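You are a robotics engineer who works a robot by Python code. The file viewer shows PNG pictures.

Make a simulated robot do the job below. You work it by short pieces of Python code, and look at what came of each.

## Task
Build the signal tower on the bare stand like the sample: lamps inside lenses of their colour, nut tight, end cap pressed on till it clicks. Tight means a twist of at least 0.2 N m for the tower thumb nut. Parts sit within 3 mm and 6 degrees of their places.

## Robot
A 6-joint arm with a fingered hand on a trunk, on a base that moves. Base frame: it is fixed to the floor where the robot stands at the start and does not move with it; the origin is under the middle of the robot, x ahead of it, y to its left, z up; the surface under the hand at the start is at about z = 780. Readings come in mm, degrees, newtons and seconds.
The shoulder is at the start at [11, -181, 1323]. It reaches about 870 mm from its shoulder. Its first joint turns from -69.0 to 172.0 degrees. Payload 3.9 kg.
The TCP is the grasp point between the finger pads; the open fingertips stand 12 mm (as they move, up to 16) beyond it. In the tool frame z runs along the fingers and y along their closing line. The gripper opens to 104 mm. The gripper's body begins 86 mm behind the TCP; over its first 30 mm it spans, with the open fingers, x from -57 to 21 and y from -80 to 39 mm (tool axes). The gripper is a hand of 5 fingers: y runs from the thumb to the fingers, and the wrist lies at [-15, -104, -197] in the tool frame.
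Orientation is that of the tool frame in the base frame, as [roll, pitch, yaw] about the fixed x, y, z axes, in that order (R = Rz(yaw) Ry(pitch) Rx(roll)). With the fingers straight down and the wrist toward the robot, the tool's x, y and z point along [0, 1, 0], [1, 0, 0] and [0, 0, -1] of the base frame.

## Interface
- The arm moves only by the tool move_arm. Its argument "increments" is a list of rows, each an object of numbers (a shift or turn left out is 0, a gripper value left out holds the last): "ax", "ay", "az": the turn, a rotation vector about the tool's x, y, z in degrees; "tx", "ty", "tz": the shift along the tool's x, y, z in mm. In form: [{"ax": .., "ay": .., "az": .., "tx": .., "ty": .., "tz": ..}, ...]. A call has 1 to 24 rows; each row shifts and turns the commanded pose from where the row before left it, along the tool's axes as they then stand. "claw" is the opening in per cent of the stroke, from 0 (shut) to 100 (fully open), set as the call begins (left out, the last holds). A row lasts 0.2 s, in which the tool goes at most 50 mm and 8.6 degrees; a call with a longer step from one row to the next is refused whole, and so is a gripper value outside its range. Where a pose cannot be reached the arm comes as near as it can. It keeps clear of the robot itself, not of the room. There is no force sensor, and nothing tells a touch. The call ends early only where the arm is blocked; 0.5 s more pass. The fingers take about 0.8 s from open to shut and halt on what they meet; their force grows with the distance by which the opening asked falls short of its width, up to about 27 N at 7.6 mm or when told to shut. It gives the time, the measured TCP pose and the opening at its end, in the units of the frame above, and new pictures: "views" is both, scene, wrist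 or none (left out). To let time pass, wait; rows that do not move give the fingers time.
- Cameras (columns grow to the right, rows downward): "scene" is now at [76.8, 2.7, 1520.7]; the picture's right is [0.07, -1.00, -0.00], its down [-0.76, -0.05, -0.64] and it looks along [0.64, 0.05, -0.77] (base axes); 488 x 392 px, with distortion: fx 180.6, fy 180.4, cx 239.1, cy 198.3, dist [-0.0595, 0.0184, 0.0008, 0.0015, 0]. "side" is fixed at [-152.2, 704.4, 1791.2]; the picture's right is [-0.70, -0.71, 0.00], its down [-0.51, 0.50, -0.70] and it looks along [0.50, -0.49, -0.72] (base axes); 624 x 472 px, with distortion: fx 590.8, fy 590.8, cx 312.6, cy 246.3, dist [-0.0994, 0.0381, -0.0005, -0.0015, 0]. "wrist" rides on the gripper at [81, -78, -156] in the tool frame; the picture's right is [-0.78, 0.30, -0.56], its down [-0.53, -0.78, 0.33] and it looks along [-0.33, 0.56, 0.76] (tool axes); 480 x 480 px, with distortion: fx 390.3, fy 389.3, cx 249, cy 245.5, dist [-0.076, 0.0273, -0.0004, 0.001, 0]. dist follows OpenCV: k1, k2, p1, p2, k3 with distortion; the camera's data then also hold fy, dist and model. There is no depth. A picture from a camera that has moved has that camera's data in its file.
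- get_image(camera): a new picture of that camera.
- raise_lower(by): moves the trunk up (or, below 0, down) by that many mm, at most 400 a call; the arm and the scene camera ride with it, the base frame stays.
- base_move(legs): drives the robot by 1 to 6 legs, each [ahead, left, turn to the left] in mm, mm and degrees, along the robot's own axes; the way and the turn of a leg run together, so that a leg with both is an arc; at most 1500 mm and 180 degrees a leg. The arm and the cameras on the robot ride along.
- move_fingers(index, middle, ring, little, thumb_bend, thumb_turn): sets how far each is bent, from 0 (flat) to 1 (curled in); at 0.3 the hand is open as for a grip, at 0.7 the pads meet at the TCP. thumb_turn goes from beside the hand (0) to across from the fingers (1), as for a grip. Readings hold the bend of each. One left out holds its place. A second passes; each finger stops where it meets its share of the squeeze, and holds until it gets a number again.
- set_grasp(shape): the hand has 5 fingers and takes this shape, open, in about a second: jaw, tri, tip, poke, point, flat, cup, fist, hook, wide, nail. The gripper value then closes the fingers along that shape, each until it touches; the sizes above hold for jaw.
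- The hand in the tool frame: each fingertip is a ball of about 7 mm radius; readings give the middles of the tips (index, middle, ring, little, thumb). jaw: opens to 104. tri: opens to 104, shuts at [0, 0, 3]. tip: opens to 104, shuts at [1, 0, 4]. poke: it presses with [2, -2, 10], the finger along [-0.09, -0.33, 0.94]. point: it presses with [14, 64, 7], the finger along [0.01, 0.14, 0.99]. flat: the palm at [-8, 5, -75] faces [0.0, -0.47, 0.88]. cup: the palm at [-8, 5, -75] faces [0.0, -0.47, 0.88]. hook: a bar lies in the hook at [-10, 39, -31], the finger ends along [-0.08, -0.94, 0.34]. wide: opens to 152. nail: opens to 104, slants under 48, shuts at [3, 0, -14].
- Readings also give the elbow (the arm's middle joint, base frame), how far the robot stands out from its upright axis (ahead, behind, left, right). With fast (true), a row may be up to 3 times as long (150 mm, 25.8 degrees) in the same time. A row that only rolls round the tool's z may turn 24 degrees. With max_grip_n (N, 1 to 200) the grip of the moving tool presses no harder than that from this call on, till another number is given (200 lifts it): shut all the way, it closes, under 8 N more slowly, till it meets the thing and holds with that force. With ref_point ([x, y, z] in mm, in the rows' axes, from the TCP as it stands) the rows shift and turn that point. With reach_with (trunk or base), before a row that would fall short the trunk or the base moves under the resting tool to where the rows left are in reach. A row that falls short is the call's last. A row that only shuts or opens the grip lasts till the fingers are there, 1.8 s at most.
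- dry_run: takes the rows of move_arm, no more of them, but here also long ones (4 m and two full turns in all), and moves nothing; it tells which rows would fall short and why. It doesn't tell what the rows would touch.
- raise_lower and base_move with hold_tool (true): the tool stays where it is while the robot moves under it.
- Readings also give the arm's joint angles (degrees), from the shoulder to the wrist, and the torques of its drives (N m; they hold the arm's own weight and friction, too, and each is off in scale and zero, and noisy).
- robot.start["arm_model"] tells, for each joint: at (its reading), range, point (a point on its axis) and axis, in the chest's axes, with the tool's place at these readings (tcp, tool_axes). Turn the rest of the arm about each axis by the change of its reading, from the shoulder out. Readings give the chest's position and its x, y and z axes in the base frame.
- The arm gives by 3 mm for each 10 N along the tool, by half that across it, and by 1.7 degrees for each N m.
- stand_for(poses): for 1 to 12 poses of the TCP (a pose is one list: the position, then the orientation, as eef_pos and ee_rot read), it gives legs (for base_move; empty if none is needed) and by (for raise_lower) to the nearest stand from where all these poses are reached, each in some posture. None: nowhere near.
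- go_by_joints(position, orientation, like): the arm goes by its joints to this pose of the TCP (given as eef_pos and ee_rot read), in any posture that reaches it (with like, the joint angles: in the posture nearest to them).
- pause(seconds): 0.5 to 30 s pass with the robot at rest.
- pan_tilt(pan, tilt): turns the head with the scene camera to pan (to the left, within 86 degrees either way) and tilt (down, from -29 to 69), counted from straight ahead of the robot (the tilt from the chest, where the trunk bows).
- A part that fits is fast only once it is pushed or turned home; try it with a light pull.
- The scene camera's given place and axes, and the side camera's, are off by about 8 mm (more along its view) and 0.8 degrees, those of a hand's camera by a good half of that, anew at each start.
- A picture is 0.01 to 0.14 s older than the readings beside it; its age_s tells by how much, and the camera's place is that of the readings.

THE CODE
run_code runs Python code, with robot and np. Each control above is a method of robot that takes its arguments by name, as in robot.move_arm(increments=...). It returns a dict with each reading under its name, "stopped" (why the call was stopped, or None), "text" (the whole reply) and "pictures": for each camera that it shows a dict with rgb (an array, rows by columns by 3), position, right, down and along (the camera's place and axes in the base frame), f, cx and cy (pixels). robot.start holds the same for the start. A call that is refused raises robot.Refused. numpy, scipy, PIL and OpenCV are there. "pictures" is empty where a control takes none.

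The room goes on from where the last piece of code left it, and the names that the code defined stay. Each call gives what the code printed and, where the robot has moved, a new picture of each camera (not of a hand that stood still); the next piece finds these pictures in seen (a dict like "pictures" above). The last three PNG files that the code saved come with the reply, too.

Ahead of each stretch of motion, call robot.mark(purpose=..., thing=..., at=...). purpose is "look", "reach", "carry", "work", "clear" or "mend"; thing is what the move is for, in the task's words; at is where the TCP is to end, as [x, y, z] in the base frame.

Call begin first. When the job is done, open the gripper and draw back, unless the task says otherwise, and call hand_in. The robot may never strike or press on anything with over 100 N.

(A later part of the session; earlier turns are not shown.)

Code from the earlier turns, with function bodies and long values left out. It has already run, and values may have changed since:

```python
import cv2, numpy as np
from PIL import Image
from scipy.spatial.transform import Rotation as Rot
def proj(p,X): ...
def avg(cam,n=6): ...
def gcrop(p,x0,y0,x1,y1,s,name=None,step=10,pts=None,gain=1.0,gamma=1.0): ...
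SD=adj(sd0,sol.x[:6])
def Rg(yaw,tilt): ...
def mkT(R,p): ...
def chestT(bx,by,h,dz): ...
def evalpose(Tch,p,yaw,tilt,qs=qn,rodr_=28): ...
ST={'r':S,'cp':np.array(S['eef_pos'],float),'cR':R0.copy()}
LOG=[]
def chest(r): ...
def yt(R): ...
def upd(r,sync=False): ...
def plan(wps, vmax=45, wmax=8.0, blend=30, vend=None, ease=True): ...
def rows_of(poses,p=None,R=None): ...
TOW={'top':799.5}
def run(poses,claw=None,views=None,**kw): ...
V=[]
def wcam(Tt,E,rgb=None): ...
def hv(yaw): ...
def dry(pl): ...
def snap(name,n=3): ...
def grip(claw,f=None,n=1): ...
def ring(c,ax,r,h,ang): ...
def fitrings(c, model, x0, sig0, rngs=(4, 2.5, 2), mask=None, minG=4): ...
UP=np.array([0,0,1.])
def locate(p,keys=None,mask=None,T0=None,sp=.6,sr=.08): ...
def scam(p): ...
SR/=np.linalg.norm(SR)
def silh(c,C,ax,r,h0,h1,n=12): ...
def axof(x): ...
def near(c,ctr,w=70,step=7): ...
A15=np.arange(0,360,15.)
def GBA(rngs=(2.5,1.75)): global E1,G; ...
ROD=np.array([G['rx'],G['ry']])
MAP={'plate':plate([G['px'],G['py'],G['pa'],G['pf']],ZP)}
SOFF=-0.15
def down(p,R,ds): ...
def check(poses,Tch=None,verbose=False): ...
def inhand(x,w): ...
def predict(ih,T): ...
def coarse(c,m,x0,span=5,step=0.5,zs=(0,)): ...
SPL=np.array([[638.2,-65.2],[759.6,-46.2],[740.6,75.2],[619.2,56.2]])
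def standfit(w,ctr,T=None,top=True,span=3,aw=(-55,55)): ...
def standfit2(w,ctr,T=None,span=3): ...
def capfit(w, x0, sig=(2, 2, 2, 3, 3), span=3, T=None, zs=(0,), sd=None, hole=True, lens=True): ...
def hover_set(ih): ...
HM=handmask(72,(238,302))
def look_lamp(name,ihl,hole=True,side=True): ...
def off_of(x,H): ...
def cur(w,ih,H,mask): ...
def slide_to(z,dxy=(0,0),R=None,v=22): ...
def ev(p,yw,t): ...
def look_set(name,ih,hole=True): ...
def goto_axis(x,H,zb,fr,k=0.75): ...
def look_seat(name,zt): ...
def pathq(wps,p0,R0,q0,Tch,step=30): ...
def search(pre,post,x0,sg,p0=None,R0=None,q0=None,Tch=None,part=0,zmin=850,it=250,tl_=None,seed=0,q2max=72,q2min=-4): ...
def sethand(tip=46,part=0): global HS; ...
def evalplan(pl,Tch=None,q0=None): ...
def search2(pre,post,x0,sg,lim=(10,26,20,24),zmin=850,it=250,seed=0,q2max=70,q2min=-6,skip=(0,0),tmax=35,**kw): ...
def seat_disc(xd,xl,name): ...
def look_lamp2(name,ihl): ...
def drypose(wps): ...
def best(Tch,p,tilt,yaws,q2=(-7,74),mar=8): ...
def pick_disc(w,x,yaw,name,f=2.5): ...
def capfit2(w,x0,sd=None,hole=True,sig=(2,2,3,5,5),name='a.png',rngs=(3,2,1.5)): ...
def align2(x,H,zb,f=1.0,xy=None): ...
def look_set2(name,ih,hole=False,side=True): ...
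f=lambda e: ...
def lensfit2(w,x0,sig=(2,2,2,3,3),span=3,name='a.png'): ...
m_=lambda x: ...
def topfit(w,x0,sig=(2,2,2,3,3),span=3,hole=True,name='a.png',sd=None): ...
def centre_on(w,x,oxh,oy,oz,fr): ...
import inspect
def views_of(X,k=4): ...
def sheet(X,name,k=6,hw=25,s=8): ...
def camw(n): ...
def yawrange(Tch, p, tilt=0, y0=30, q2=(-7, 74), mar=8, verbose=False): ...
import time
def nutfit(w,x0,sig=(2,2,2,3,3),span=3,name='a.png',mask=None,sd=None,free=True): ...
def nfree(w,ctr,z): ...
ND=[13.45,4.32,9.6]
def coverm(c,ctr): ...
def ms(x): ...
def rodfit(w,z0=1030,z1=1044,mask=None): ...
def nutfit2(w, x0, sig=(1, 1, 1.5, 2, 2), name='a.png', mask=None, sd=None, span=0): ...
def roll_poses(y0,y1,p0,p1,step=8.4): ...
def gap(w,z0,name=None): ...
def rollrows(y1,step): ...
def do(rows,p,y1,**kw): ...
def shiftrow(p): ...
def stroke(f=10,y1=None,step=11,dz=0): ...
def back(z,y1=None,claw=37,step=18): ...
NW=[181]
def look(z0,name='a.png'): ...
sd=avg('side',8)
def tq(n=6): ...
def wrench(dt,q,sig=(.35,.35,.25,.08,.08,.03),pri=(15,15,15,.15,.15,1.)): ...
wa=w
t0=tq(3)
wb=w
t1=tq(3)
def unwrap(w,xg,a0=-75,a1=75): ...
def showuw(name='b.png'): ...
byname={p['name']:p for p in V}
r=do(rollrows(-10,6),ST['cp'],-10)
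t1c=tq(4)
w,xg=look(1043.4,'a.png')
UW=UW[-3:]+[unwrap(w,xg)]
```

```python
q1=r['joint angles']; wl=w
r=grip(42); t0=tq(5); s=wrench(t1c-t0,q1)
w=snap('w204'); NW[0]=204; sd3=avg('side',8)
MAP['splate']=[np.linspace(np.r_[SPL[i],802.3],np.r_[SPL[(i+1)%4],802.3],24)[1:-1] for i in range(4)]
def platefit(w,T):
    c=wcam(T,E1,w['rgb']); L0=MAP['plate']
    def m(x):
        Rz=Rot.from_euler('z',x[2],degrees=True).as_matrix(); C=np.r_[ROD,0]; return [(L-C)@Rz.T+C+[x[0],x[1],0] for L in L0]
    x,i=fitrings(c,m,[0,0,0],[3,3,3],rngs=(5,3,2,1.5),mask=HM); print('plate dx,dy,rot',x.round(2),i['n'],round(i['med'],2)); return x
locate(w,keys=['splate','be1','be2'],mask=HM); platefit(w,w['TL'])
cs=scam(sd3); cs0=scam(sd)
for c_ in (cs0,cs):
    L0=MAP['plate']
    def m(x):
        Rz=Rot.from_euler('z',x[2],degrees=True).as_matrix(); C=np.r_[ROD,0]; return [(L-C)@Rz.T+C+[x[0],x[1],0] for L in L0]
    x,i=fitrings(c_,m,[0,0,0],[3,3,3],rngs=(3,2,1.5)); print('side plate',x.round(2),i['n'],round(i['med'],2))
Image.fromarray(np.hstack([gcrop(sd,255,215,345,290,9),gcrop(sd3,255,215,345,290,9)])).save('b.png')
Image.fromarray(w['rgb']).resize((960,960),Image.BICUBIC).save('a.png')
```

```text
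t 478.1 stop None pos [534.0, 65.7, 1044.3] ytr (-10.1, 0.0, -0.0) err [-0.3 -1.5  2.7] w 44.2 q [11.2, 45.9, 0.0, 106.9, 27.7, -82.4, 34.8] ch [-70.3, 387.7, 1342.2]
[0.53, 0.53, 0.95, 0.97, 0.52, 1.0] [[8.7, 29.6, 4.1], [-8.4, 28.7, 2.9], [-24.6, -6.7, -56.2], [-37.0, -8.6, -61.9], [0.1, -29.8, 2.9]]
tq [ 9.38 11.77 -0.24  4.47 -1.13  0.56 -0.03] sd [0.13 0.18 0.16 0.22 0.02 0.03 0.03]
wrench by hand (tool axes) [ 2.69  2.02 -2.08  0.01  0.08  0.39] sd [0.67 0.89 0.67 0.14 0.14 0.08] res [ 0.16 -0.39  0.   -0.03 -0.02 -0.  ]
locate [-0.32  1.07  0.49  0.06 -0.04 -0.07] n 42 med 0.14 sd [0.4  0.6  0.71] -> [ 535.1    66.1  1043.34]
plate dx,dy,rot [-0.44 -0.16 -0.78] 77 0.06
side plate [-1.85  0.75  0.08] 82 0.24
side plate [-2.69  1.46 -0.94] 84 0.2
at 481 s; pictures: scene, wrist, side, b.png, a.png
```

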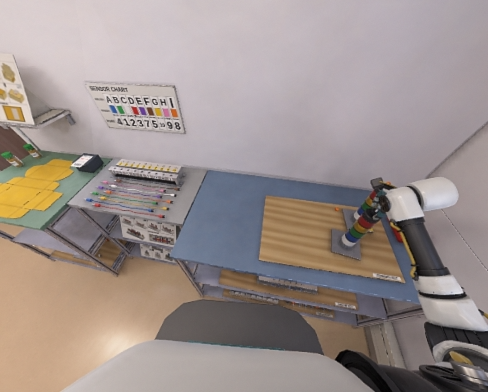

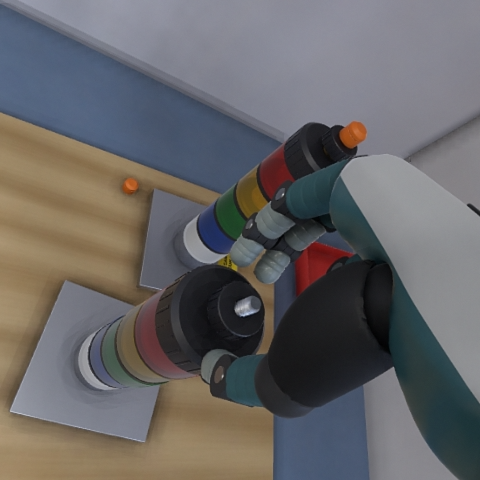

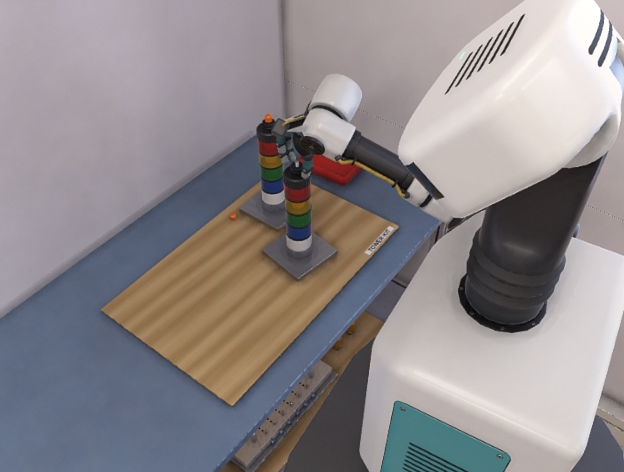

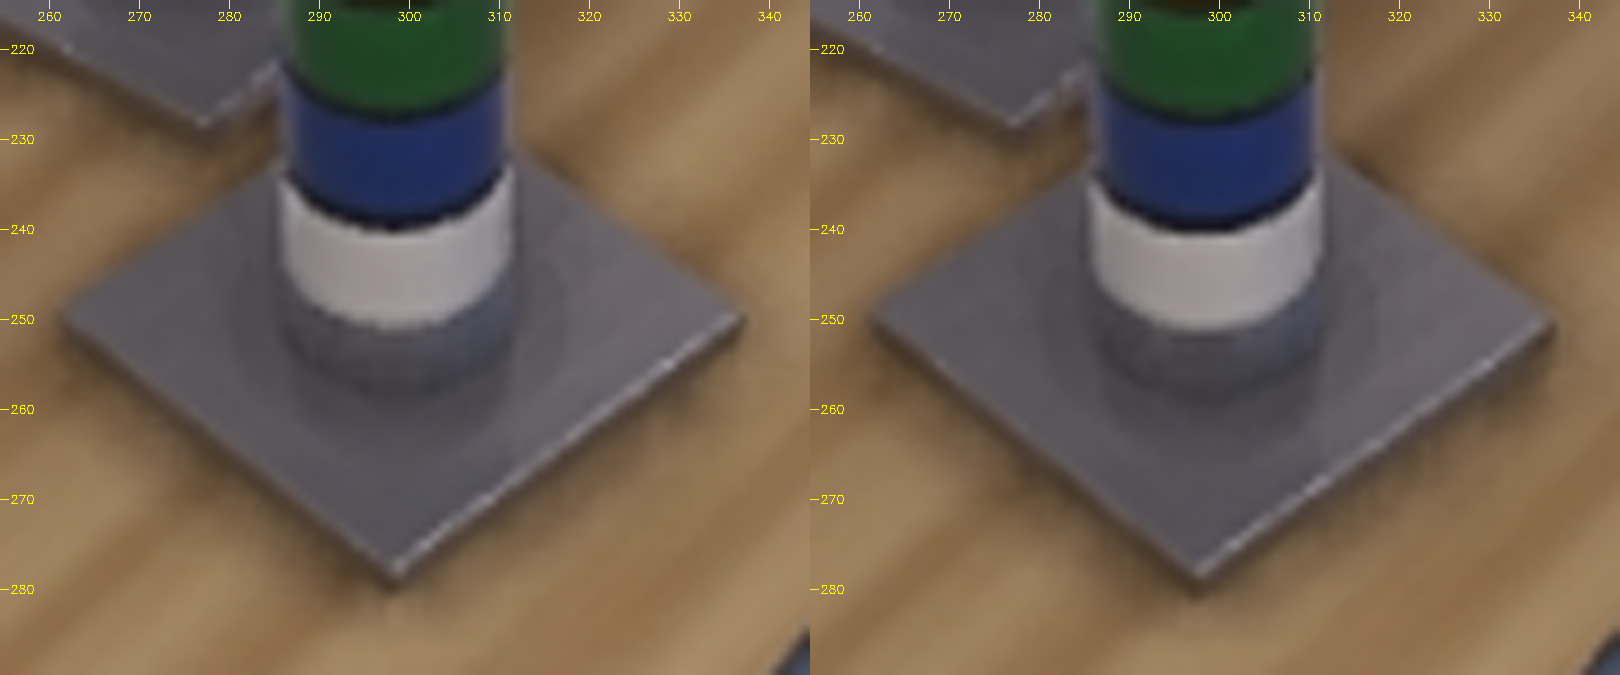

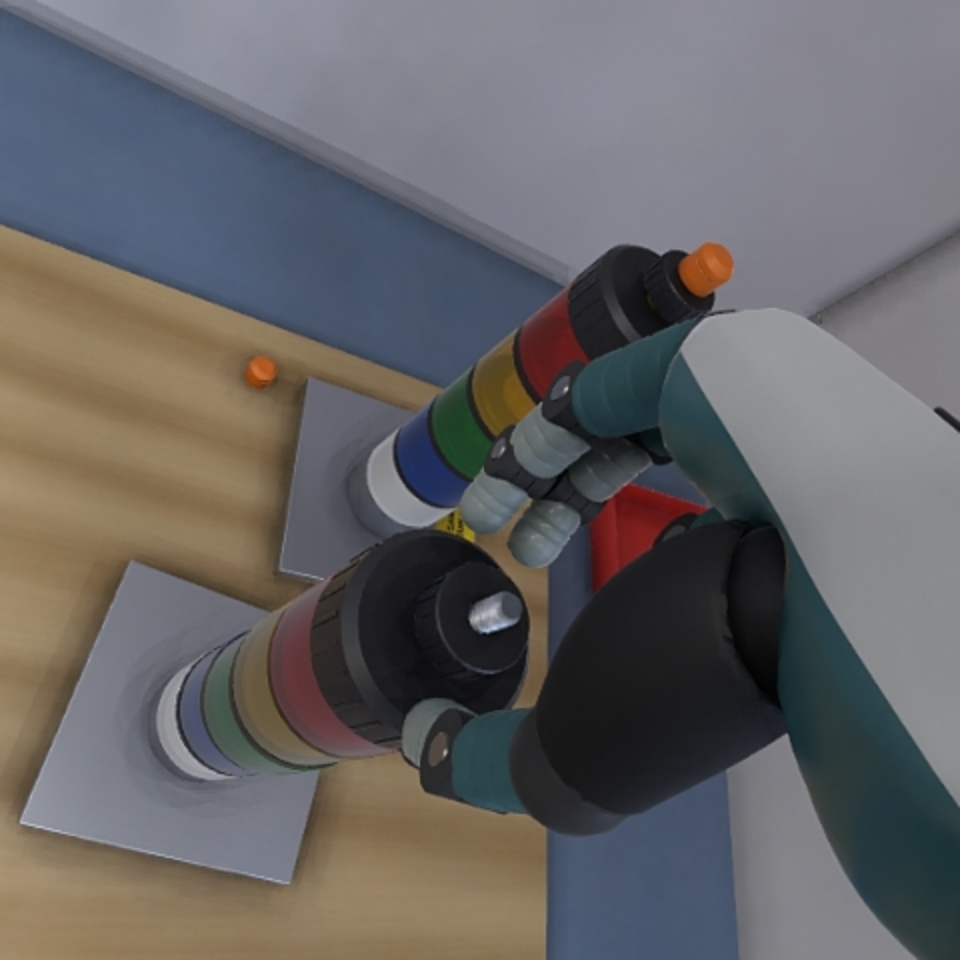

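```python
Rz=Rot.from_euler('z',-0.85,degrees=True).as_matrix(); C=np.r_[ROD,0]; sh=np.array([-0.55,0.2,0])
MAP['plate']=[(L-C)@Rz.T+C+sh for L in MAP['plate']]; ROD0=ROD.copy(); ROD=ROD+sh[:2]; SPM=MAP.pop('splate')
UW=[]
for p_ in (wl,w):
    locate(p_,mask=HM); xg=gap(p_,1043.3); UW.append(unwrap(p_,xg))
showuw('a.png')
TOW['top']=1044; CAP=np.array([733.3,100.8]); sethand(20,0)
def okpose(Tch,p,yw,tilt):
    e=evalpose(Tch,np.array(p,float),yw,tilt,rodr_=29)
    return e
res=[]; t0_=time.time()
for h in (0,8,14.8,22,30):
  for by in (400,330,260,190):
    bx=(333.4-305-0.147*by)/0.989
    row=[]
    for dz in (-110,-170,-230):
        Tc=chestT(bx,by,h,dz); ys=[]
        for yw in (-45,-30,-15,0,15,30):
            e=okpose(Tc,[*CAP,801.6],yw,0)
            if e is not None and e[1]>=8 and -7<e[0][1]<74 and e[2]>10 and e[3]>10 and e[4]>10: ys.append((yw,int(e[2]),int(e[3])))
        row.append(ys)
    print(h,round(bx),by,row)
print(time.time()-t0_)
```

```text
locate [-0.09  0.52  0.29 -0.04 -0.   -0.01] n 75 med 0.07 sd [0.28 0.36 0.23] -> [ 533.03   66.2  1043.02]
w203 top 1043.50 [ 5.3402e+02  6.7040e+01 -7.0000e-02  1.4000e-01] xh,y,z [0.99 0.84 0.48] 68 0.14
locate [-0.13  0.57  0.51 -0.02 -0.   -0.01] n 77 med 0.06 sd [0.29 0.33 0.24] -> [ 534.65   66.37 1043.31]
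w204 top 1043.64 [5.3446e+02 6.6970e+01 3.0000e-02 1.0000e-02] xh,y,z [ 0.56 -0.28  0.33] 73 0.11
0 -31 400 [[], [], []]
0 -20 330 [[], [], []]
0 -10 260 [[], [], []]
0 0 190 [[], [], []]
8 -31 400 [[], [], []]
8 -20 330 [[], [], [(-15, 22, 17)]]
8 -10 260 [[], [(-15, 16, 17)], [(-30, 35, 18), (-15, 17, 17)]]
8 0 190 [[], [], []]
14.8 -31 400 [[], [], [(-30, 36, 18), (-15, 20, 17)]]
14.8 -20 330 [[], [(-30, 39, 18), (-15, 23, 17)], [(-45, 61, 14), (-30, 38, 18), (-15, 22, 17)]]
14.8 -10 260 [[(-15, 14, 17)], [(-30, 32, 18), (-15, 14, 17)], [(-45, 48, 14), (-30, 32, 18), (-15, 14, 17)]]
14.8 0 190 [[], [(-30, 20, 18)], [(-45, 33, 14), (-30, 21, 18)]]
22 -31 400 [[], [(-30, 38, 18), (-15, 22, 17)], [(-45, 61, 14), (-30, 37, 18), (-15, 21, 17)]]
22 -20 330 [[(-30, 41, 18), (-15, 20, 17)], [(-45, 57, 14), (-30, 38, 18), (-15, 17, 17)], [(-45, 56, 14), (-30, 37, 18), (-15, 15, 17)]]
22 -10 260 [[(-30, 28, 18)], [(-45, 44, 14), (-30, 27, 18)], [(-45, 42, 14), (-30, 26, 18)]]
22 0 190 [[(-30, 16, 18)], [(-45, 30, 14), (-30, 16, 18)], [(-45, 30, 14), (-30, 17, 18)]]
30 -31 400 [[(-45, 65, 14), (-30, 40, 18), (-15, 23, 17)], [(-45, 61, 14), (-30, 39, 18), (-15, 17, 17)], [(-45, 58, 14), (-30, 35, 18), (-15, 12, 17)]]
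30 -20 330 [[(-45, 50, 14), (-30, 30, 18)], [(-45, 46, 14), (-30, 25, 18)], [(-45, 42, 14), (-30, 22, 18)]]
30 -10 260 [[(-45, 37, 14), (-30, 18, 18)], [(-45, 33, 14), (-30, 15, 18)], [(-45, 31, 14), (-30, 13, 18)]]
30 0 190 [[(-45, 24, 14)], [(-45, 22, 14)], [(-45, 21, 14)]]
2.1740357875823975
at 481 s; pictures: a.png
```

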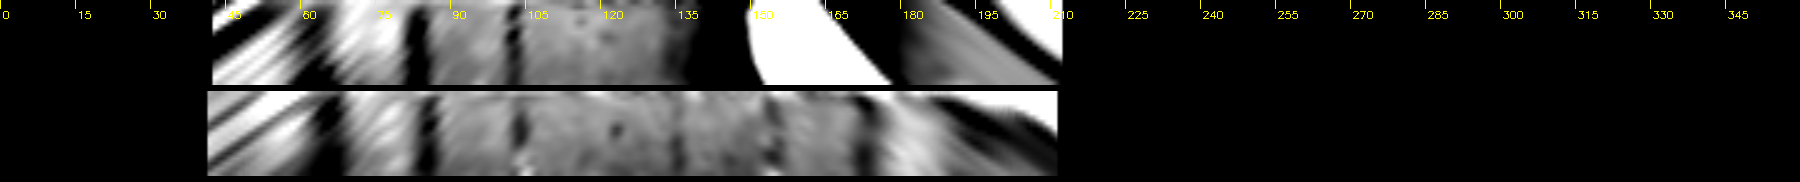

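```python
seenc=set()
for l in LOG:
    k=round(l['chest position'][2]/15)
    if k not in seenc and 'robot x, y, heading' in l:
        seenc.add(k); bx,by,h=l['robot x, y, heading']; Rz=Rot.from_euler('z',-h,degrees=True).as_matrix()
        print((Rz@(np.array(l['chest position'])-[bx,by,0])).round(1),(Rz@np.array(l['chest axes'][0])).round(3),l.get('trunk travel left (down, up)'))
def pose6(p,R): return [float(v) for v in p]+[float(v) for v in Rot.from_matrix(R).as_euler('xyz',degrees=True)]
for yw in (-15,-30,-45):
    print(yw,robot.stand_for(poses=[pose6([*CAP,801],Rg(yw,0)),pose6([*CAP,860],Rg(yw,0))])['text'])
    print(robot.dry_run(increments=rows_of([(np.r_[CAP,801],Rg(yw,0))]))['text'])
```

```text
[ -30.9   -2.7 1323.2] [ 1.    -0.002 -0.005] [-425.0, 32.0]
[-1.450e+01 -1.000e-01  1.212e+03] [ 0.998 -0.004 -0.056] [-315.0, 142.0]
[ -29.9   -4.2 1342.8] [ 1.    -0.002 -0.002] [-445.0, 12.0]
[ -29.6   -7.9 1341.2] [ 1.    -0.002 -0.002] [-445.0, 12.0]
-15 legs: [[0.0, -75.0, 0.0]]
by: -400.0
would fall short: row 1 (row 1: the arm is stretched; short by 86.0 mm and 2.0 degrees; the last pose is in reach with the trunk moved by -250.0 mm; with reach_with the robot looks for a place from which the rows are in reach)
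fingertips at the last pose, as now bent (base frame): [[762.0, 99.0, 798.0], [758.0, 83.0, 798.0], [719.0, 77.0, 859.0], [715.0, 66.0, 865.0], [703.0, 107.0, 799.0]]
-30 legs: [[0.0, -75.0, 0.0]]
by: -400.0
would fall short: row 1 (row 1: the arm is stretched; short by 87.0 mm and 6.0 degrees; the last pose is in reach with the trunk moved by -250.0 mm; with reach_with the robot looks for a place from which the rows are in reach)
fingertips at the last pose, as now bent (base frame): [[761.0, 92.0, 798.0], [753.0, 77.0, 798.0], [714.0, 81.0, 859.0], [707.0, 72.0, 865.0], [706.0, 114.0, 799.0]]
-45 legs: [[0.0, -75.0, 0.0], [0.0, 0.0, 15.0]]
by: -300.0
would fall short: row 1 (row 1: the arm is stretched; short by 92.0 mm and 10.0 degrees; the last pose is in reach with the trunk moved by -250.0 mm; with reach_with the robot looks for a place from which the rows are in reach)
fingertips at the last pose, as now bent (base frame): [[758.0, 84.0, 798.0], [746.0, 72.0, 798.0], [710.0, 87.0, 859.0], [700.0, 79.0, 865.0], [711.0, 121.0, 799.0]]
at 481 s; pictures: scene, wrist, side
```

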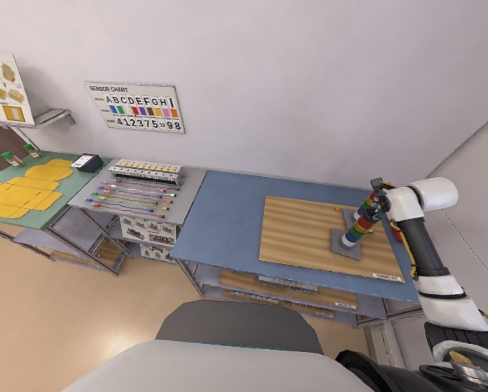

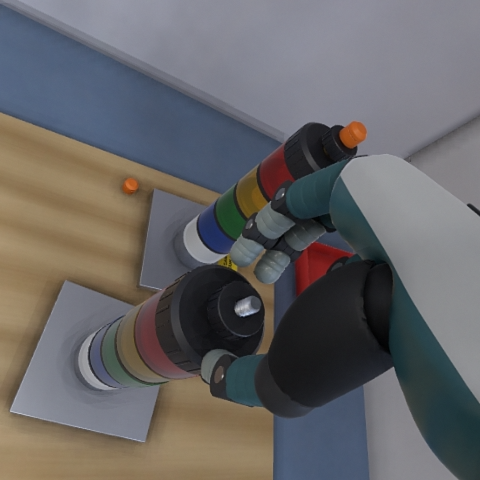

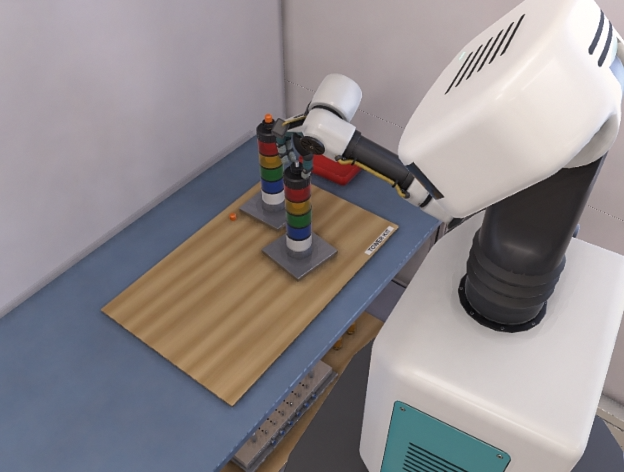

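```python
def chestB(dz,pitch):
    Rz=Rot.from_euler('z',14.8,degrees=True).as_matrix(); Ry=Rot.from_euler('y',pitch,degrees=True).as_matrix()
    return mkT(Rz@Ry,np.array([-43.9,401.6,0])+Rz@[-31+300*np.sin(np.radians(pitch)),-2,1322.8+dz])
SAMP=np.array([689.5,6.0])
def ev2(Tc,p,yw,t=0):
    e=evalpose(Tc,np.array(p,float),yw,t,rodr_=29); return None if e is None else (e[0].round().astype(int).tolist(),np.round(e[1:]).astype(int).tolist())
for dz,pt in ((-230,6.5),(-230,10),(-230,15),(-260,12)):
    print(dz,pt,[(yw,ev2(chestB(dz,pt),[*CAP,801.6],yw)) for yw in (-15,-22)])
for P in ([705,135],[690,150],[715,125]):
  print(P)
  for dz,pt in ((20,0),(-50,1),(-110,3.2),(-170,5),(-170,8),(-230,6.5),(-230,15)):
    print('  ',dz,pt,ev2(chestB(dz,pt),[*P,1085+dz-20],-20))
```

```text
-230 6.5 [(-15, ([61, 23, 0, 49, 4, -70, 15], [29, 21, 17, 73])), (-22, ([61, 21, 0, 48, -1, -70, 23], [28, 26, 18, 73]))]
-230 10 [(-15, ([59, 24, 0, 58, 6, -74, 16], [38, 21, 17, 52])), (-22, ([60, 23, 0, 57, 1, -75, 24], [37, 27, 18, 52]))]
-230 15 [(-15, ([59, 27, 0, 68, 9, -79, 18], [36, 22, 17, 31])), (-22, ([59, 25, 0, 67, 3, -79, 25], [36, 27, 18, 30]))]
-260 12 [(-15, ([61, 26, 0, 64, 7, -80, 16], [35, 21, 17, 24])), (-22, ([62, 24, 0, 63, 2, -80, 23], [35, 26, 18, 24]))]
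[705, 135]
   20 0 ([57, 17, 0, 51, -4, -75, 23], [31, 133, 69, 335])
   -50 1 ([57, 18, 0, 53, -4, -76, 23], [33, 101, 44, 259])
   -110 3.2 ([56, 19, 0, 59, -3, -79, 23], [36, 73, 42, 186])
   -170 5 ([56, 19, 0, 63, -2, -81, 23], [34, 31, 42, 116])
   -170 8 ([56, 20, 0, 69, 0, -84, 24], [31, 31, 42, 103])
   -230 6.5 ([56, 20, 0, 66, -1, -82, 23], [33, 19, 42, 49])
   -230 15 ([56, 24, 0, 81, 3, -90, 25], [25, 19, 42, 18])
[690, 150]
   20 0 ([53, 16, 0, 58, -5, -79, 24], [36, 128, 77, 316])
   -50 1 ([53, 17, 0, 61, -4, -80, 24], [35, 96, 55, 241])
   -110 3.2 ([53, 17, 0, 65, -3, -82, 24], [33, 71, 54, 170])
   -170 5 ([53, 18, 0, 69, -3, -84, 24], [31, 33, 54, 102])
   -170 8 ([53, 19, 0, 74, -1, -87, 25], [28, 33, 54, 90])
   -230 6.5 ([53, 19, 0, 72, -2, -86, 25], [29, 21, 54, 35])
   -230 15 ([54, 22, 0, 86, 2, -92, 26], [23, 21, 54, 7])
[715, 125]
   20 0 ([60, 18, 0, 44, -4, -71, 22], [24, 136, 66, 351])
   -50 1 ([60, 18, 0, 48, -4, -73, 22], [28, 105, 38, 273])
   -110 3.2 ([59, 19, 0, 53, -2, -76, 22], [33, 71, 35, 198])
   -170 5 ([58, 20, 0, 58, -1, -78, 22], [37, 32, 35, 128])
   -170 8 ([58, 21, 0, 64, 0, -81, 23], [34, 32, 35, 113])
   -230 6.5 ([58, 20, 0, 61, -1, -80, 22], [35, 20, 35, 60])
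   -230 15 ([58, 24, 0, 77, 4, -88, 24], [27, 20, 35, 26])
at 481 s; pictures: none, as the robot has not moved
```

```python
sethand(30,0); p=ST['cp'].copy(); R=Rg(-22,0)
wps=[(p+[0,0,12],ST['cR'],25),(np.r_[p[:2],1082],Rg(-11,0)),([610,125,1092],Rg(-17,0)),([715,122,1075],R)]
pl=plan(wps,blend=20); o=check(pl); print(o.round()[:,2:5].T); dry(pl)
assert o[:,1].min()>5 and o[2:,2].min()>10 and o[:,4].min()>20
robot.mark(purpose='reach',thing='end cap',at=[733,101,802])
r=run(pl); cp0=ST['cp'].copy()
r=robot.raise_lower(by=-195); ST['cp']=cp0+[0,0,-195]; upd(r); print(r['chest axes'],r['elbow'])
Tch=chest(r); print([(yw,ev2(Tch,[*CAP,801.6],yw)) for yw in (-15,-22)])
w=snap('w205')
```

```text
rows 7 ikerr 0.0 margin/rod/tower/sample/armz [2.100e+01 1.700e+01 1.000e+00 5.400e+01 1.046e+03] q2 17.0 47.0 dqmax 16.0 qend [ 59.  17.   0.  45.  -6. -71.  24.]
[[ 17.  22.  45.  80. 110. 140. 152.]
 [  1.  28.  37.  64.  91. 119. 132.]
 [ 88.  89.  79.  75.  59.  54.  56.]]
t 483.4 stop None pos [719.7, 122.6, 1076.5] ytr (-22.3, -0.1, 0.2) err [4.7 0.6 1.5] w 44.2 q [59.9, 17.2, 0.0, 44.2, -6.5, -71.0, 24.7] ch [-70.1, 388.9, 1342.2]
t 486.5 stop None pos [714.3, 121.1, 882.4] ytr (-22.2, -0.2, -0.1) err [-0.7 -0.9  2.4] w 44.2 q [58.2, 19.6, 0.0, 60.8, -3.0, -80.1, 24.6] ch [-41.4, 396.8, 1145.8]
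[[0.9609, 0.2521, -0.1143], [-0.2535, 0.9673, 0.0029], [0.1113, 0.0262, 0.9934]] [322.5, 192.8, 971.5]
[(-15, ([59, 21, 0, 43, 3, -61, 16], [23, 21, 17, 115])), (-22, ([60, 20, 0, 41, -3, -62, 25], [21, 27, 18, 116]))]
at 487 s; pictures: scene, wrist, side
```

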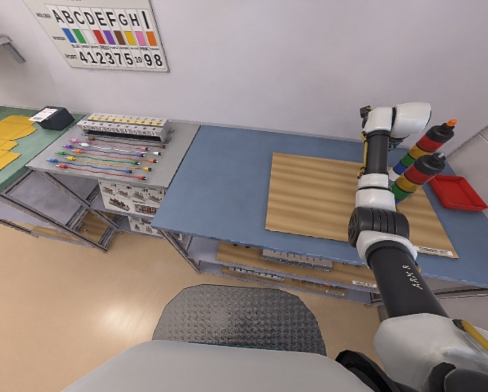

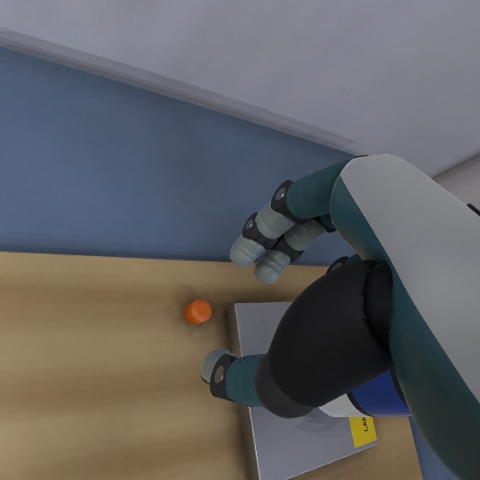

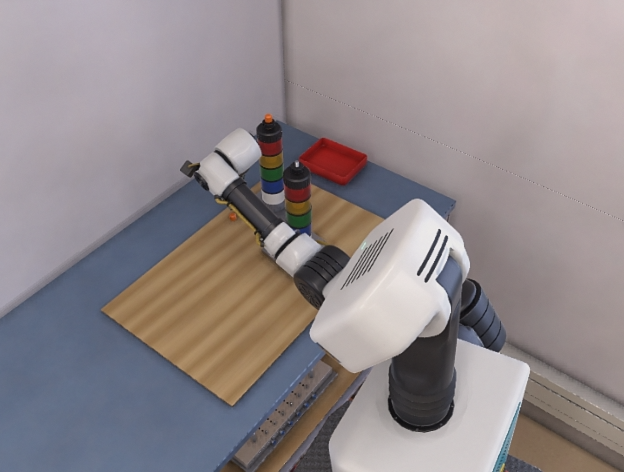

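```python
CD=[7.9,3.3,5.15,15.0]
def ecmodel(c,ctr,cd=None):
    An=near(c,ctr,80,8); As=near(c,ctr,105,7); At=np.arange(0,360,12.)
    def m(x,cd=CD):
        ax=axof(x); C=x[:3]
        return [ring(C,ax,cd[0],-cd[3],An),ring(C,ax,cd[0],-cd[1],As),ring(C,ax,cd[2],0,At)]+silh(c,C,ax,cd[0],-13.5,-7,6)
    return m
def ecfit(w,x0,sig=(2,2,1,2,2),span=3,name='a.png',mask=None,sd=None):
    T=w.get('TL',w['T']); c=wcam(T,E1,w['rgb']); m=ecmodel(c,np.array(x0[:3],float))
    x0=coarse(c,m,x0[:5],span) if span else np.array(x0[:5],float)
    x,i=fitrings(c,m,x0,sig,rngs=(3,2,1.5),mask=mask); ax=axof(x); xh,yh=hv(yt(T[:3,:3])[0]); d=x[:3]-T[:3,3]
    print('cap',x.round(2).tolist(),'xh,y,z',np.round([d@xh,d@yh,d[2]],2),i['n'],round(i['med'],2),'sd',i['sd'].round(2),'bottom-rod',(x[:3]-15*ax-np.r_[ROD,0]).round(2).tolist(),'tilt xh,y',np.degrees(ax@xh).round(2),np.degrees(ax@yh).round(2))
    u=proj(c,x[:3]-7*ax)[0].astype(int); im=gcrop(w,u[0]-40,u[1]-40,u[0]+40,u[1]+40,10,pts=i['fit'],gamma=.7)
    if sd is not None:
        cs=scam(sd); C=x[:3]-.55*np.array(SD['down'])+SOFF*SR
        pts=proj(cs,np.vstack([ring(C,ax,CD[2],0,A15[::2]),ring(C,ax,CD[0],-15,near(cs,C,90,30)),ring(C,ax,CD[0],-3.3,near(cs,C,90,30))]))
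        im=np.hstack([im,gcrop(sd,276,140,316,180,20,gamma=.7,pts=pts)])
    Image.fromarray(im).save(name); return x
x=ecfit(w,[*CAP,803.35,0,0],sig=(3,3,.05,.05,.05),span=4)
yaw=-18; R=Rg(yaw,0); xh,yh=hv(yaw); sethand(22,0)
tgt=np.r_[x[:2],822]+0.6*yh; p=ST['cp']+(tgt-w['T'][:3,3]); print(p)
pl=plan([(p+[0,0,14],R),(p,R,20)],blend=10); o=check(pl); dry(pl)
r=run(pl,claw=32); w=snap('w206'); x=ecfit(w,x,sig=(3,3,.3,.05,.05),span=3); print(r['fingertips'])
```

```text
cap [733.87, 100.72, 803.35, 0.0, 0.0] xh,y,z [-12.38  25.49 -79.42] 79 0.14 sd [0.04 0.05 0.05 0.05 0.05] bottom-rod [199.76, 33.26, 788.35] tilt xh,y 0.0 -0.0
[734.51313648 100.74139618 819.2293185 ]
rows 4 ikerr 0.0 margin/rod/tower/sample/armz [ 34.  47.  23.  19. 902.] q2 20.0 21.0 dqmax 6.0 qend [ 60.  21.   0.  44.   1. -64.  19.]
t 487.8 stop None pos [734.3, 100.3, 821.3] ytr (-18.2, -0.1, -0.0) err [-0.2 -0.4  2.1] w 34.4 q [59.6, 20.8, 0.0, 46.3, 0.2, -65.8, 19.9] ch [-40.9, 396.7, 1145.7]
cap [733.62, 99.56, 803.7, 0.01, 0.01] xh,y,z [ -0.87  -0.66 -17.79] 80 0.22 sd [0.14 0.27 0.53 0.05 0.05] bottom-rod [199.51, 32.1, 788.7] tilt xh,y 0.01 0.01
[[8.1, 22.1, 4.0], [-9.0, 24.2, 4.1], [-24.6, -6.7, -56.2], [-37.0, -8.6, -61.9], [0.0, -24.1, 2.1]]
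at 488 s; pictures: scene, wrist, side, a.png
```

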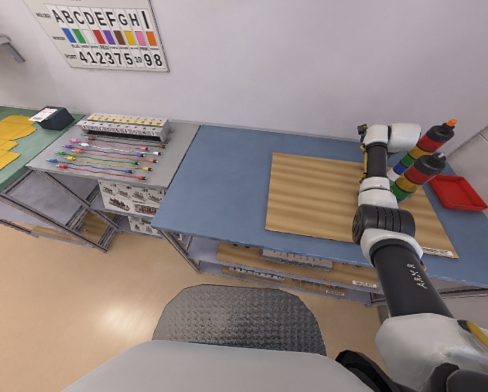

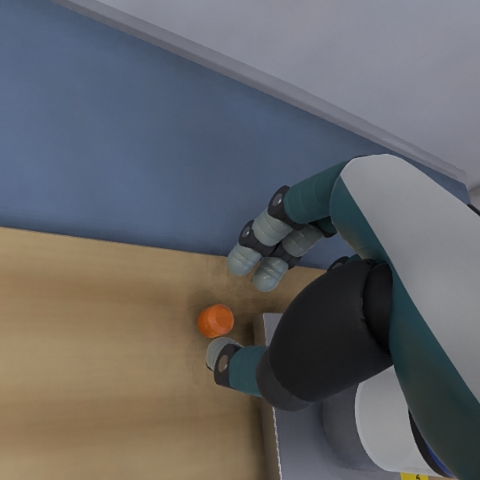

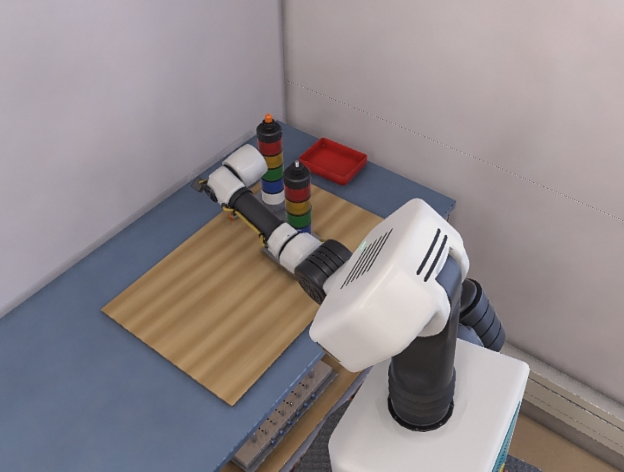

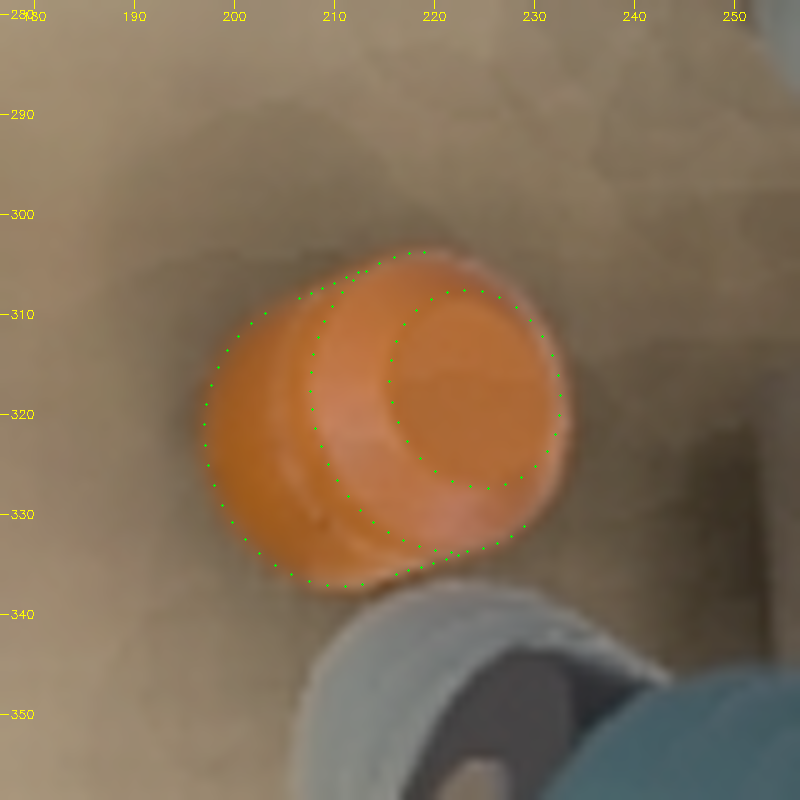

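```python
def ecmodel(c,ctr):
    An=near(c,ctr,80,8); As=np.arange(0,360,7.5); At=near(c,ctr,100,12)
    def m(x,cd=None):
        cd=CD if cd is None else cd; ax=axof(x); C=x[:3]
        return [ring(C,ax,cd[0],-cd[3],An),ring(C,ax,cd[0],-cd[1],As),ring(C,ax,cd[2],0,At)]+silh(c,C,ax,cd[0],-13.5,-7,6)
    return m
def ecdims(w,x):
    c=wcam(w['T'],E1,w['rgb']); m=ecmodel(c,x[:3])
    xx,i=fitrings(c,lambda v:m(np.r_[v[:2],803.35,0,0],cd=[v[2],v[3],v[4],v[5]]),[x[0],x[1],*CD],[2,2,.5,1,.5,.3]); print('dims',xx.round(2),i['n'],round(i['med'],2)); return xx
xx=ecdims(w,x)
p=ST['cp']-0.5*xh+0.2*yh+[0,0,-19.2]
r=run(down(p,R,[-15,-8,-2.5,0])); w=snap('w207'); x=ecfit(w,np.r_[xx[:2],803.35,0,0],sig=(3,3,.5,.05,.05),span=2); xx=ecdims(w,x); print(r['fingertips'],r['joint torques'])
```

```text
dims [733.47  99.85   7.87   2.44   4.9   14.22] 95 0.14
t 488.9 stop None pos [733.9, 100.5, 800.9] ytr (-18.2, 0.0, 0.0) err [-0.6  0.3  0.9] w 34.3 q [59.2, 20.5, 0.0, 43.2, -0.1, -62.3, 20.3] ch [-40.9, 396.7, 1145.7]
cap [732.95, 100.47, 803.87, 0.01, -0.0] xh,y,z [-0.08 -1.2   2.54] 92 0.18 sd [0.11 0.22 0.35 0.05 0.05] bottom-rod [198.84, 33.02, 788.87] tilt xh,y -0.0 0.01
dims [732.94 100.49   7.88   2.63   4.95  14.56] 93 0.16
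[[8.1, 22.1, 4.0], [-9.0, 24.2, 4.1], [-24.6, -6.7, -56.2], [-37.0, -8.6, -61.9], [0.0, -24.1, 2.1]] [17.47, 5.51, -0.07, 6.79, -1.05, 0.72, 0.07]
at 489 s; pictures: scene, wrist, side, a.png
```

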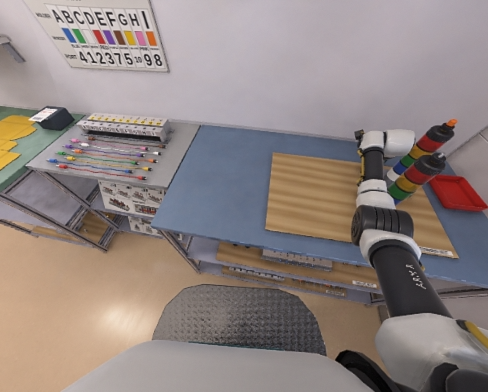

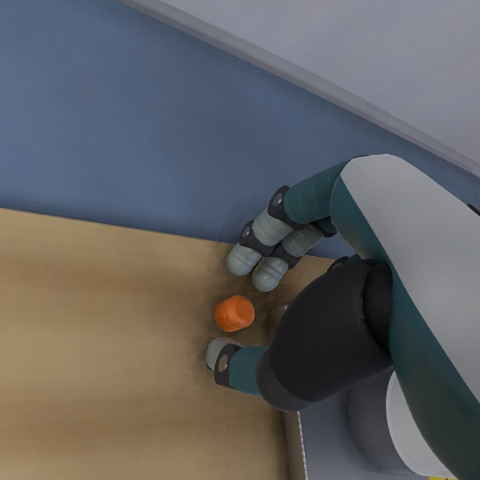

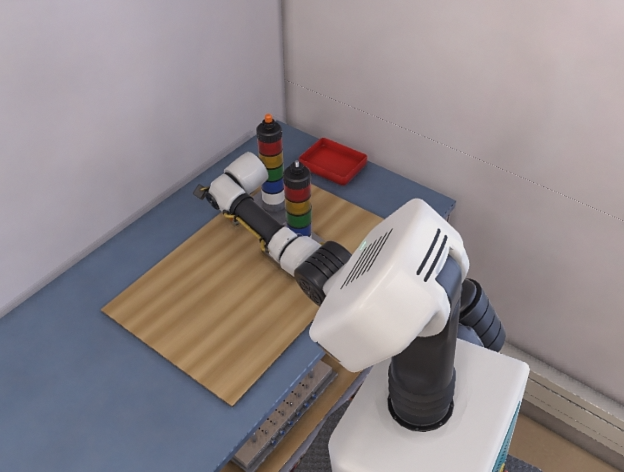

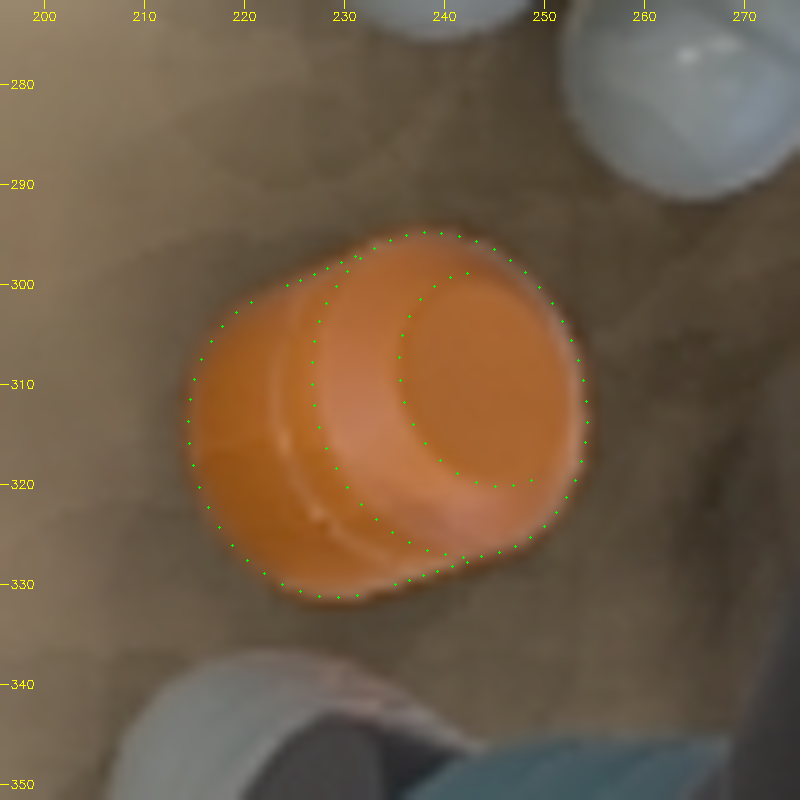

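```python
CD=[7.88,2.6,4.95,14.5]
ECSRC=inspect.getsource(ecfit).replace('-15*ax','-CD[3]*ax').replace('CD[0],-15,','CD[0],-CD[3],').replace('-3.3','-CD[1]'); exec(ECSRC)
x=ecfit(w,np.r_[xx[:2],803.3,0,0],sig=(3,3,.5,1,1),span=0)
r=grip(0,4,n=2); w=snap('w208'); x=ecfit(w,x,sig=(2,2,.7,3,3),span=2); print(r['joint torques'])
```

```text
cap [733.03, 100.38, 803.21, 0.55, -0.45] xh,y,z [-0.14 -1.1   1.88] 92 0.13 sd [0.1  0.19 0.31 0.3  0.29] bottom-rod [198.78, 33.04, 788.71] tilt xh,y -0.25 0.66
t 490.9 stop None pos [733.8, 100.5, 800.9] ytr (-18.2, 0.0, 0.0) err [-0.7  0.3  0.9] w 9.0 q [59.1, 20.5, 0.0, 43.2, -0.1, -62.3, 20.3] ch [-41.0, 396.7, 1145.7]
[0.68, 0.68, 0.97, 0.98, 0.64, 1.0] [[8.8, 9.2, 4.6], [-8.0, 8.8, 4.4], [-25.1, -7.0, -58.9], [-35.3, -8.6, -64.6], [-0.5, -15.3, 2.6]]
cap [734.02, 99.88, 802.47, 1.38, -1.62] xh,y,z [-0.26  0.09  1.13] 72 0.22 sd [0.18 0.33 0.53 0.57 0.38] bottom-rod [199.56, 32.84, 787.98] tilt xh,y -1.11 1.82
[17.26, 5.37, -0.37, 7.14, -1.05, 0.6, 0.09]
at 491 s; pictures: scene, wrist, side, a.png
```

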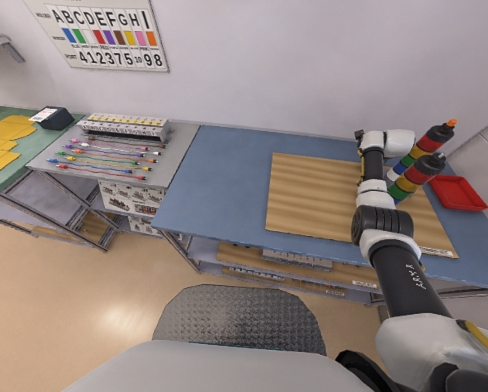

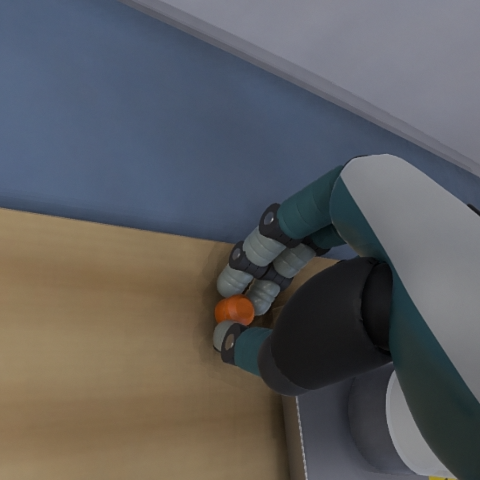

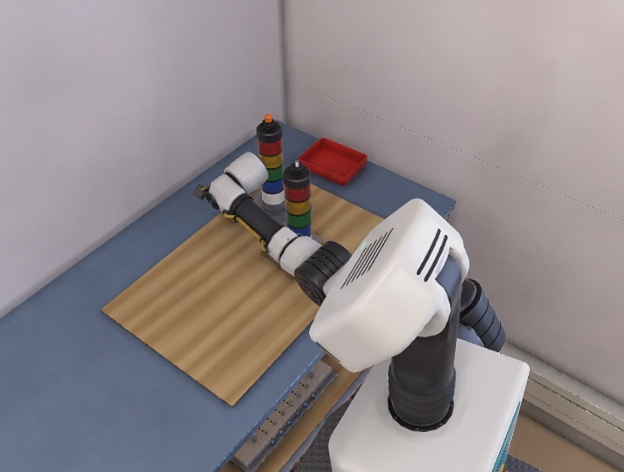

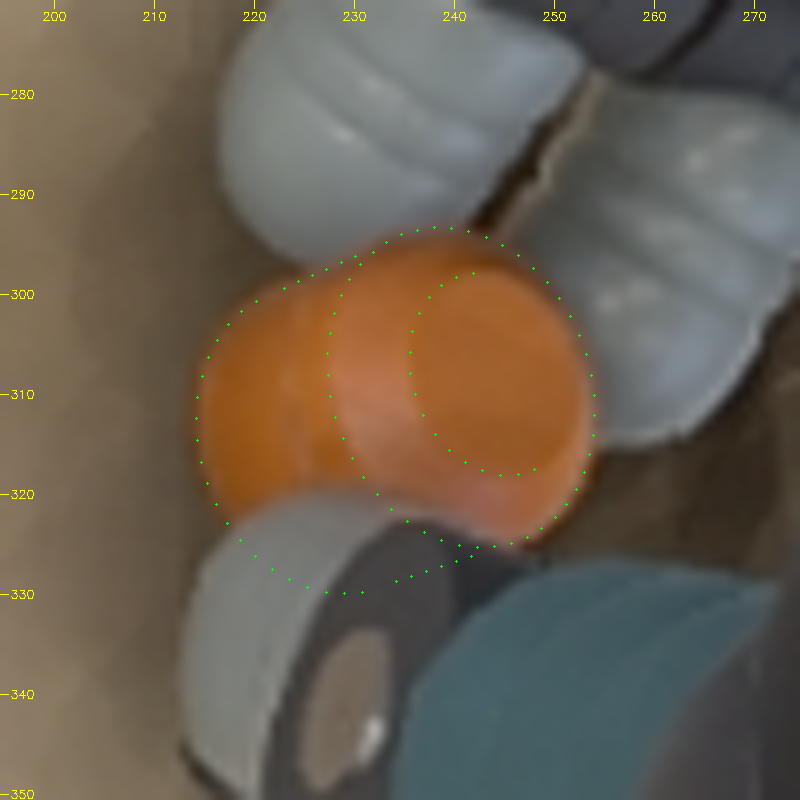

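```python
m=np.zeros((480,480),np.uint8)
cv2.fillPoly(m,[np.array([[208,330],[216,321],[224,317],[234,317],[245,323],[275,326],[275,370],[208,370]],np.int32)],1); CM=m>0
x=ecfit(w,x,sig=(2,2,.7,3,3),span=0,mask=CM); ih=inhand(x,w)
robot.mark(purpose='carry',thing='end cap',at=[534.1,67.4,1060])
p=ST['cp'].copy()
r=run(down(p,R,[-2,-7,-14,-20])); print(r['fingertips'])
w=snap('w209'); x=ecfit(w,predict(ih,w['T']),sig=(2,2,.7,4,4),span=2,mask=CM)
```

```text
cap [734.0, 99.79, 802.25, 0.7, -1.49] xh,y,z [-0.35  0.1   0.92] 61 0.2 sd [0.17 0.3  0.48 0.55 0.38] bottom-rod [199.71, 32.71, 787.76] tilt xh,y -1.2 1.13
t 492.3 stop None pos [733.1, 99.3, 820.4] ytr (-18.2, 0.0, -0.1) err [-1.4 -0.9  0.4] w 8.3 q [59.2, 21.0, 0.0, 47.0, 0.5, -66.1, 19.9] ch [-40.9, 396.6, 1145.7]
[[8.3, 9.4, 4.1], [-7.7, 9.0, 4.6], [-26.2, -7.6, -59.5], [-35.9, -6.4, -65.7], [0.0, -15.7, 3.2]]
cap [731.72, 99.33, 821.83, -0.53, -4.83] xh,y,z [-0.8  -0.47  0.66] 58 0.18 sd [0.17 0.3  0.48 0.52 0.42] bottom-rod [197.75, 33.1, 807.38] tilt xh,y -4.75 1.0
at 492 s; pictures: scene, wrist, side, a.png
```

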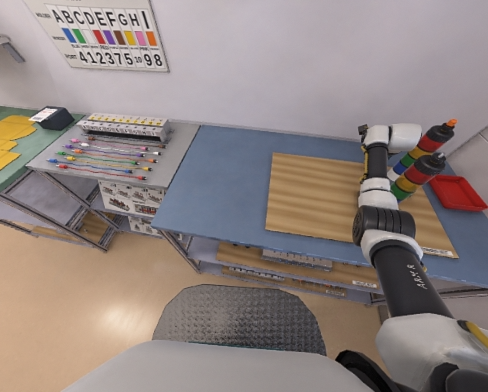

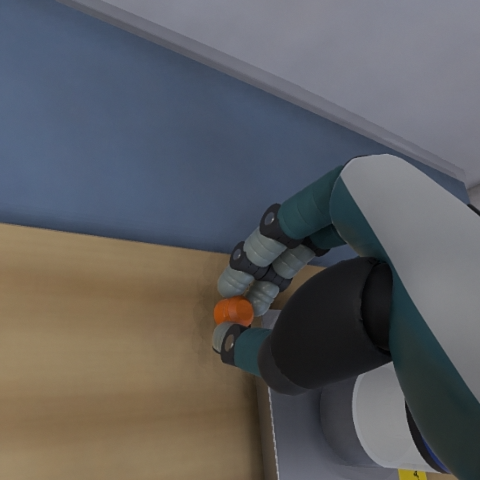

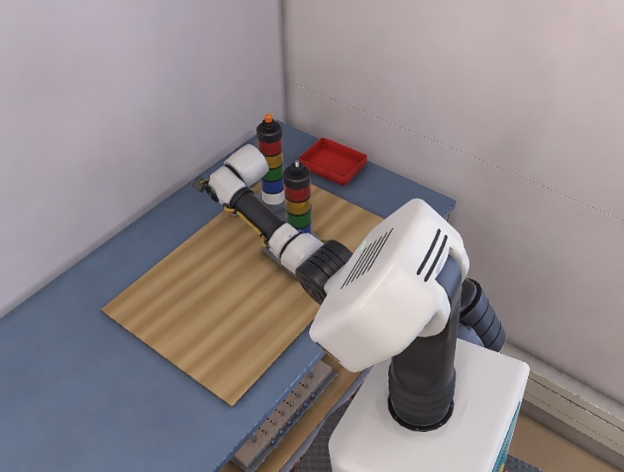

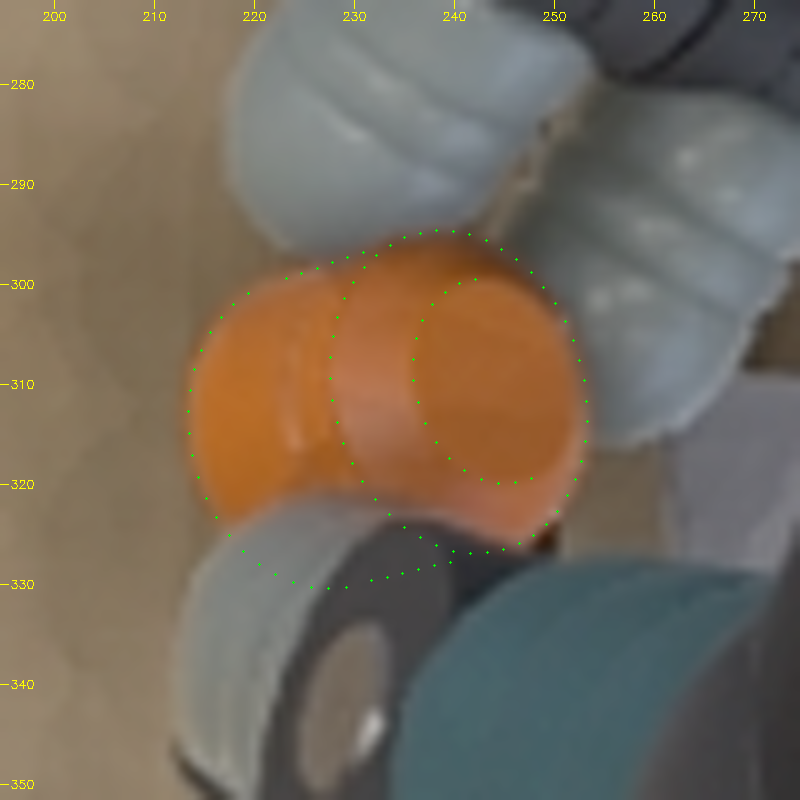

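```python
ih=inhand(x,w); sethand(15,0); p=ST['cp'].copy(); R=Rg(-20,0)
pl=plan([(p+[-4,4,20],ST['cR']),([712,124,885],R)],blend=10); o=check(pl); dry(pl)
assert o[:,2:5].min()>12
r=run(pl); cp0=ST['cp'].copy()
r=robot.raise_lower(by=195); ST['cp']=cp0+[0,0,195]; upd(r); print(r['fingertips'])
w=snap('w210'); x=ecfit(w,predict(ih,w['T']),sig=(2,2,.7,5,5),span=2,mask=CM)
```

```text
rows 4 ikerr 0.0 margin/rod/tower/sample/armz [ 35.  44.  21.  19. 898.] q2 20.0 21.0 dqmax 6.0 qend [ 58.  20.   0.  62.  -1. -80.  23.]
t 493.5 stop None pos [710.8, 122.0, 884.3] ytr (-20.0, 0.0, 0.2) err [-1.2 -2.  -0.7] w 5.8 q [57.2, 20.1, 0.0, 63.5, -1.2, -81.0, 22.6] ch [-41.1, 396.8, 1145.7]
t 496.6 stop None pos [711.5, 123.8, 1079.3] ytr (-20.0, 0.0, 0.1) err [-0.5 -0.2 -0.7] w 6.9 q [57.9, 17.8, 0.0, 49.0, -4.3, -73.4, 22.3] ch [-69.6, 387.6, 1341.9]
[[9.0, 9.0, 5.0], [-9.3, 7.7, 4.2], [-24.7, -4.9, -61.3], [-37.5, -6.9, -66.5], [-0.6, -15.4, 2.7]]
cap [711.72, 123.24, 1079.29, 0.91, -0.3] xh,y,z [-0.36  0.16 -0.16] 59 0.21 sd [0.21 0.41 0.66 0.52 0.44] bottom-rod [177.38, 55.86, 1064.79] tilt xh,y 0.03 0.96
at 497 s; pictures: scene, wrist, side, a.png
```

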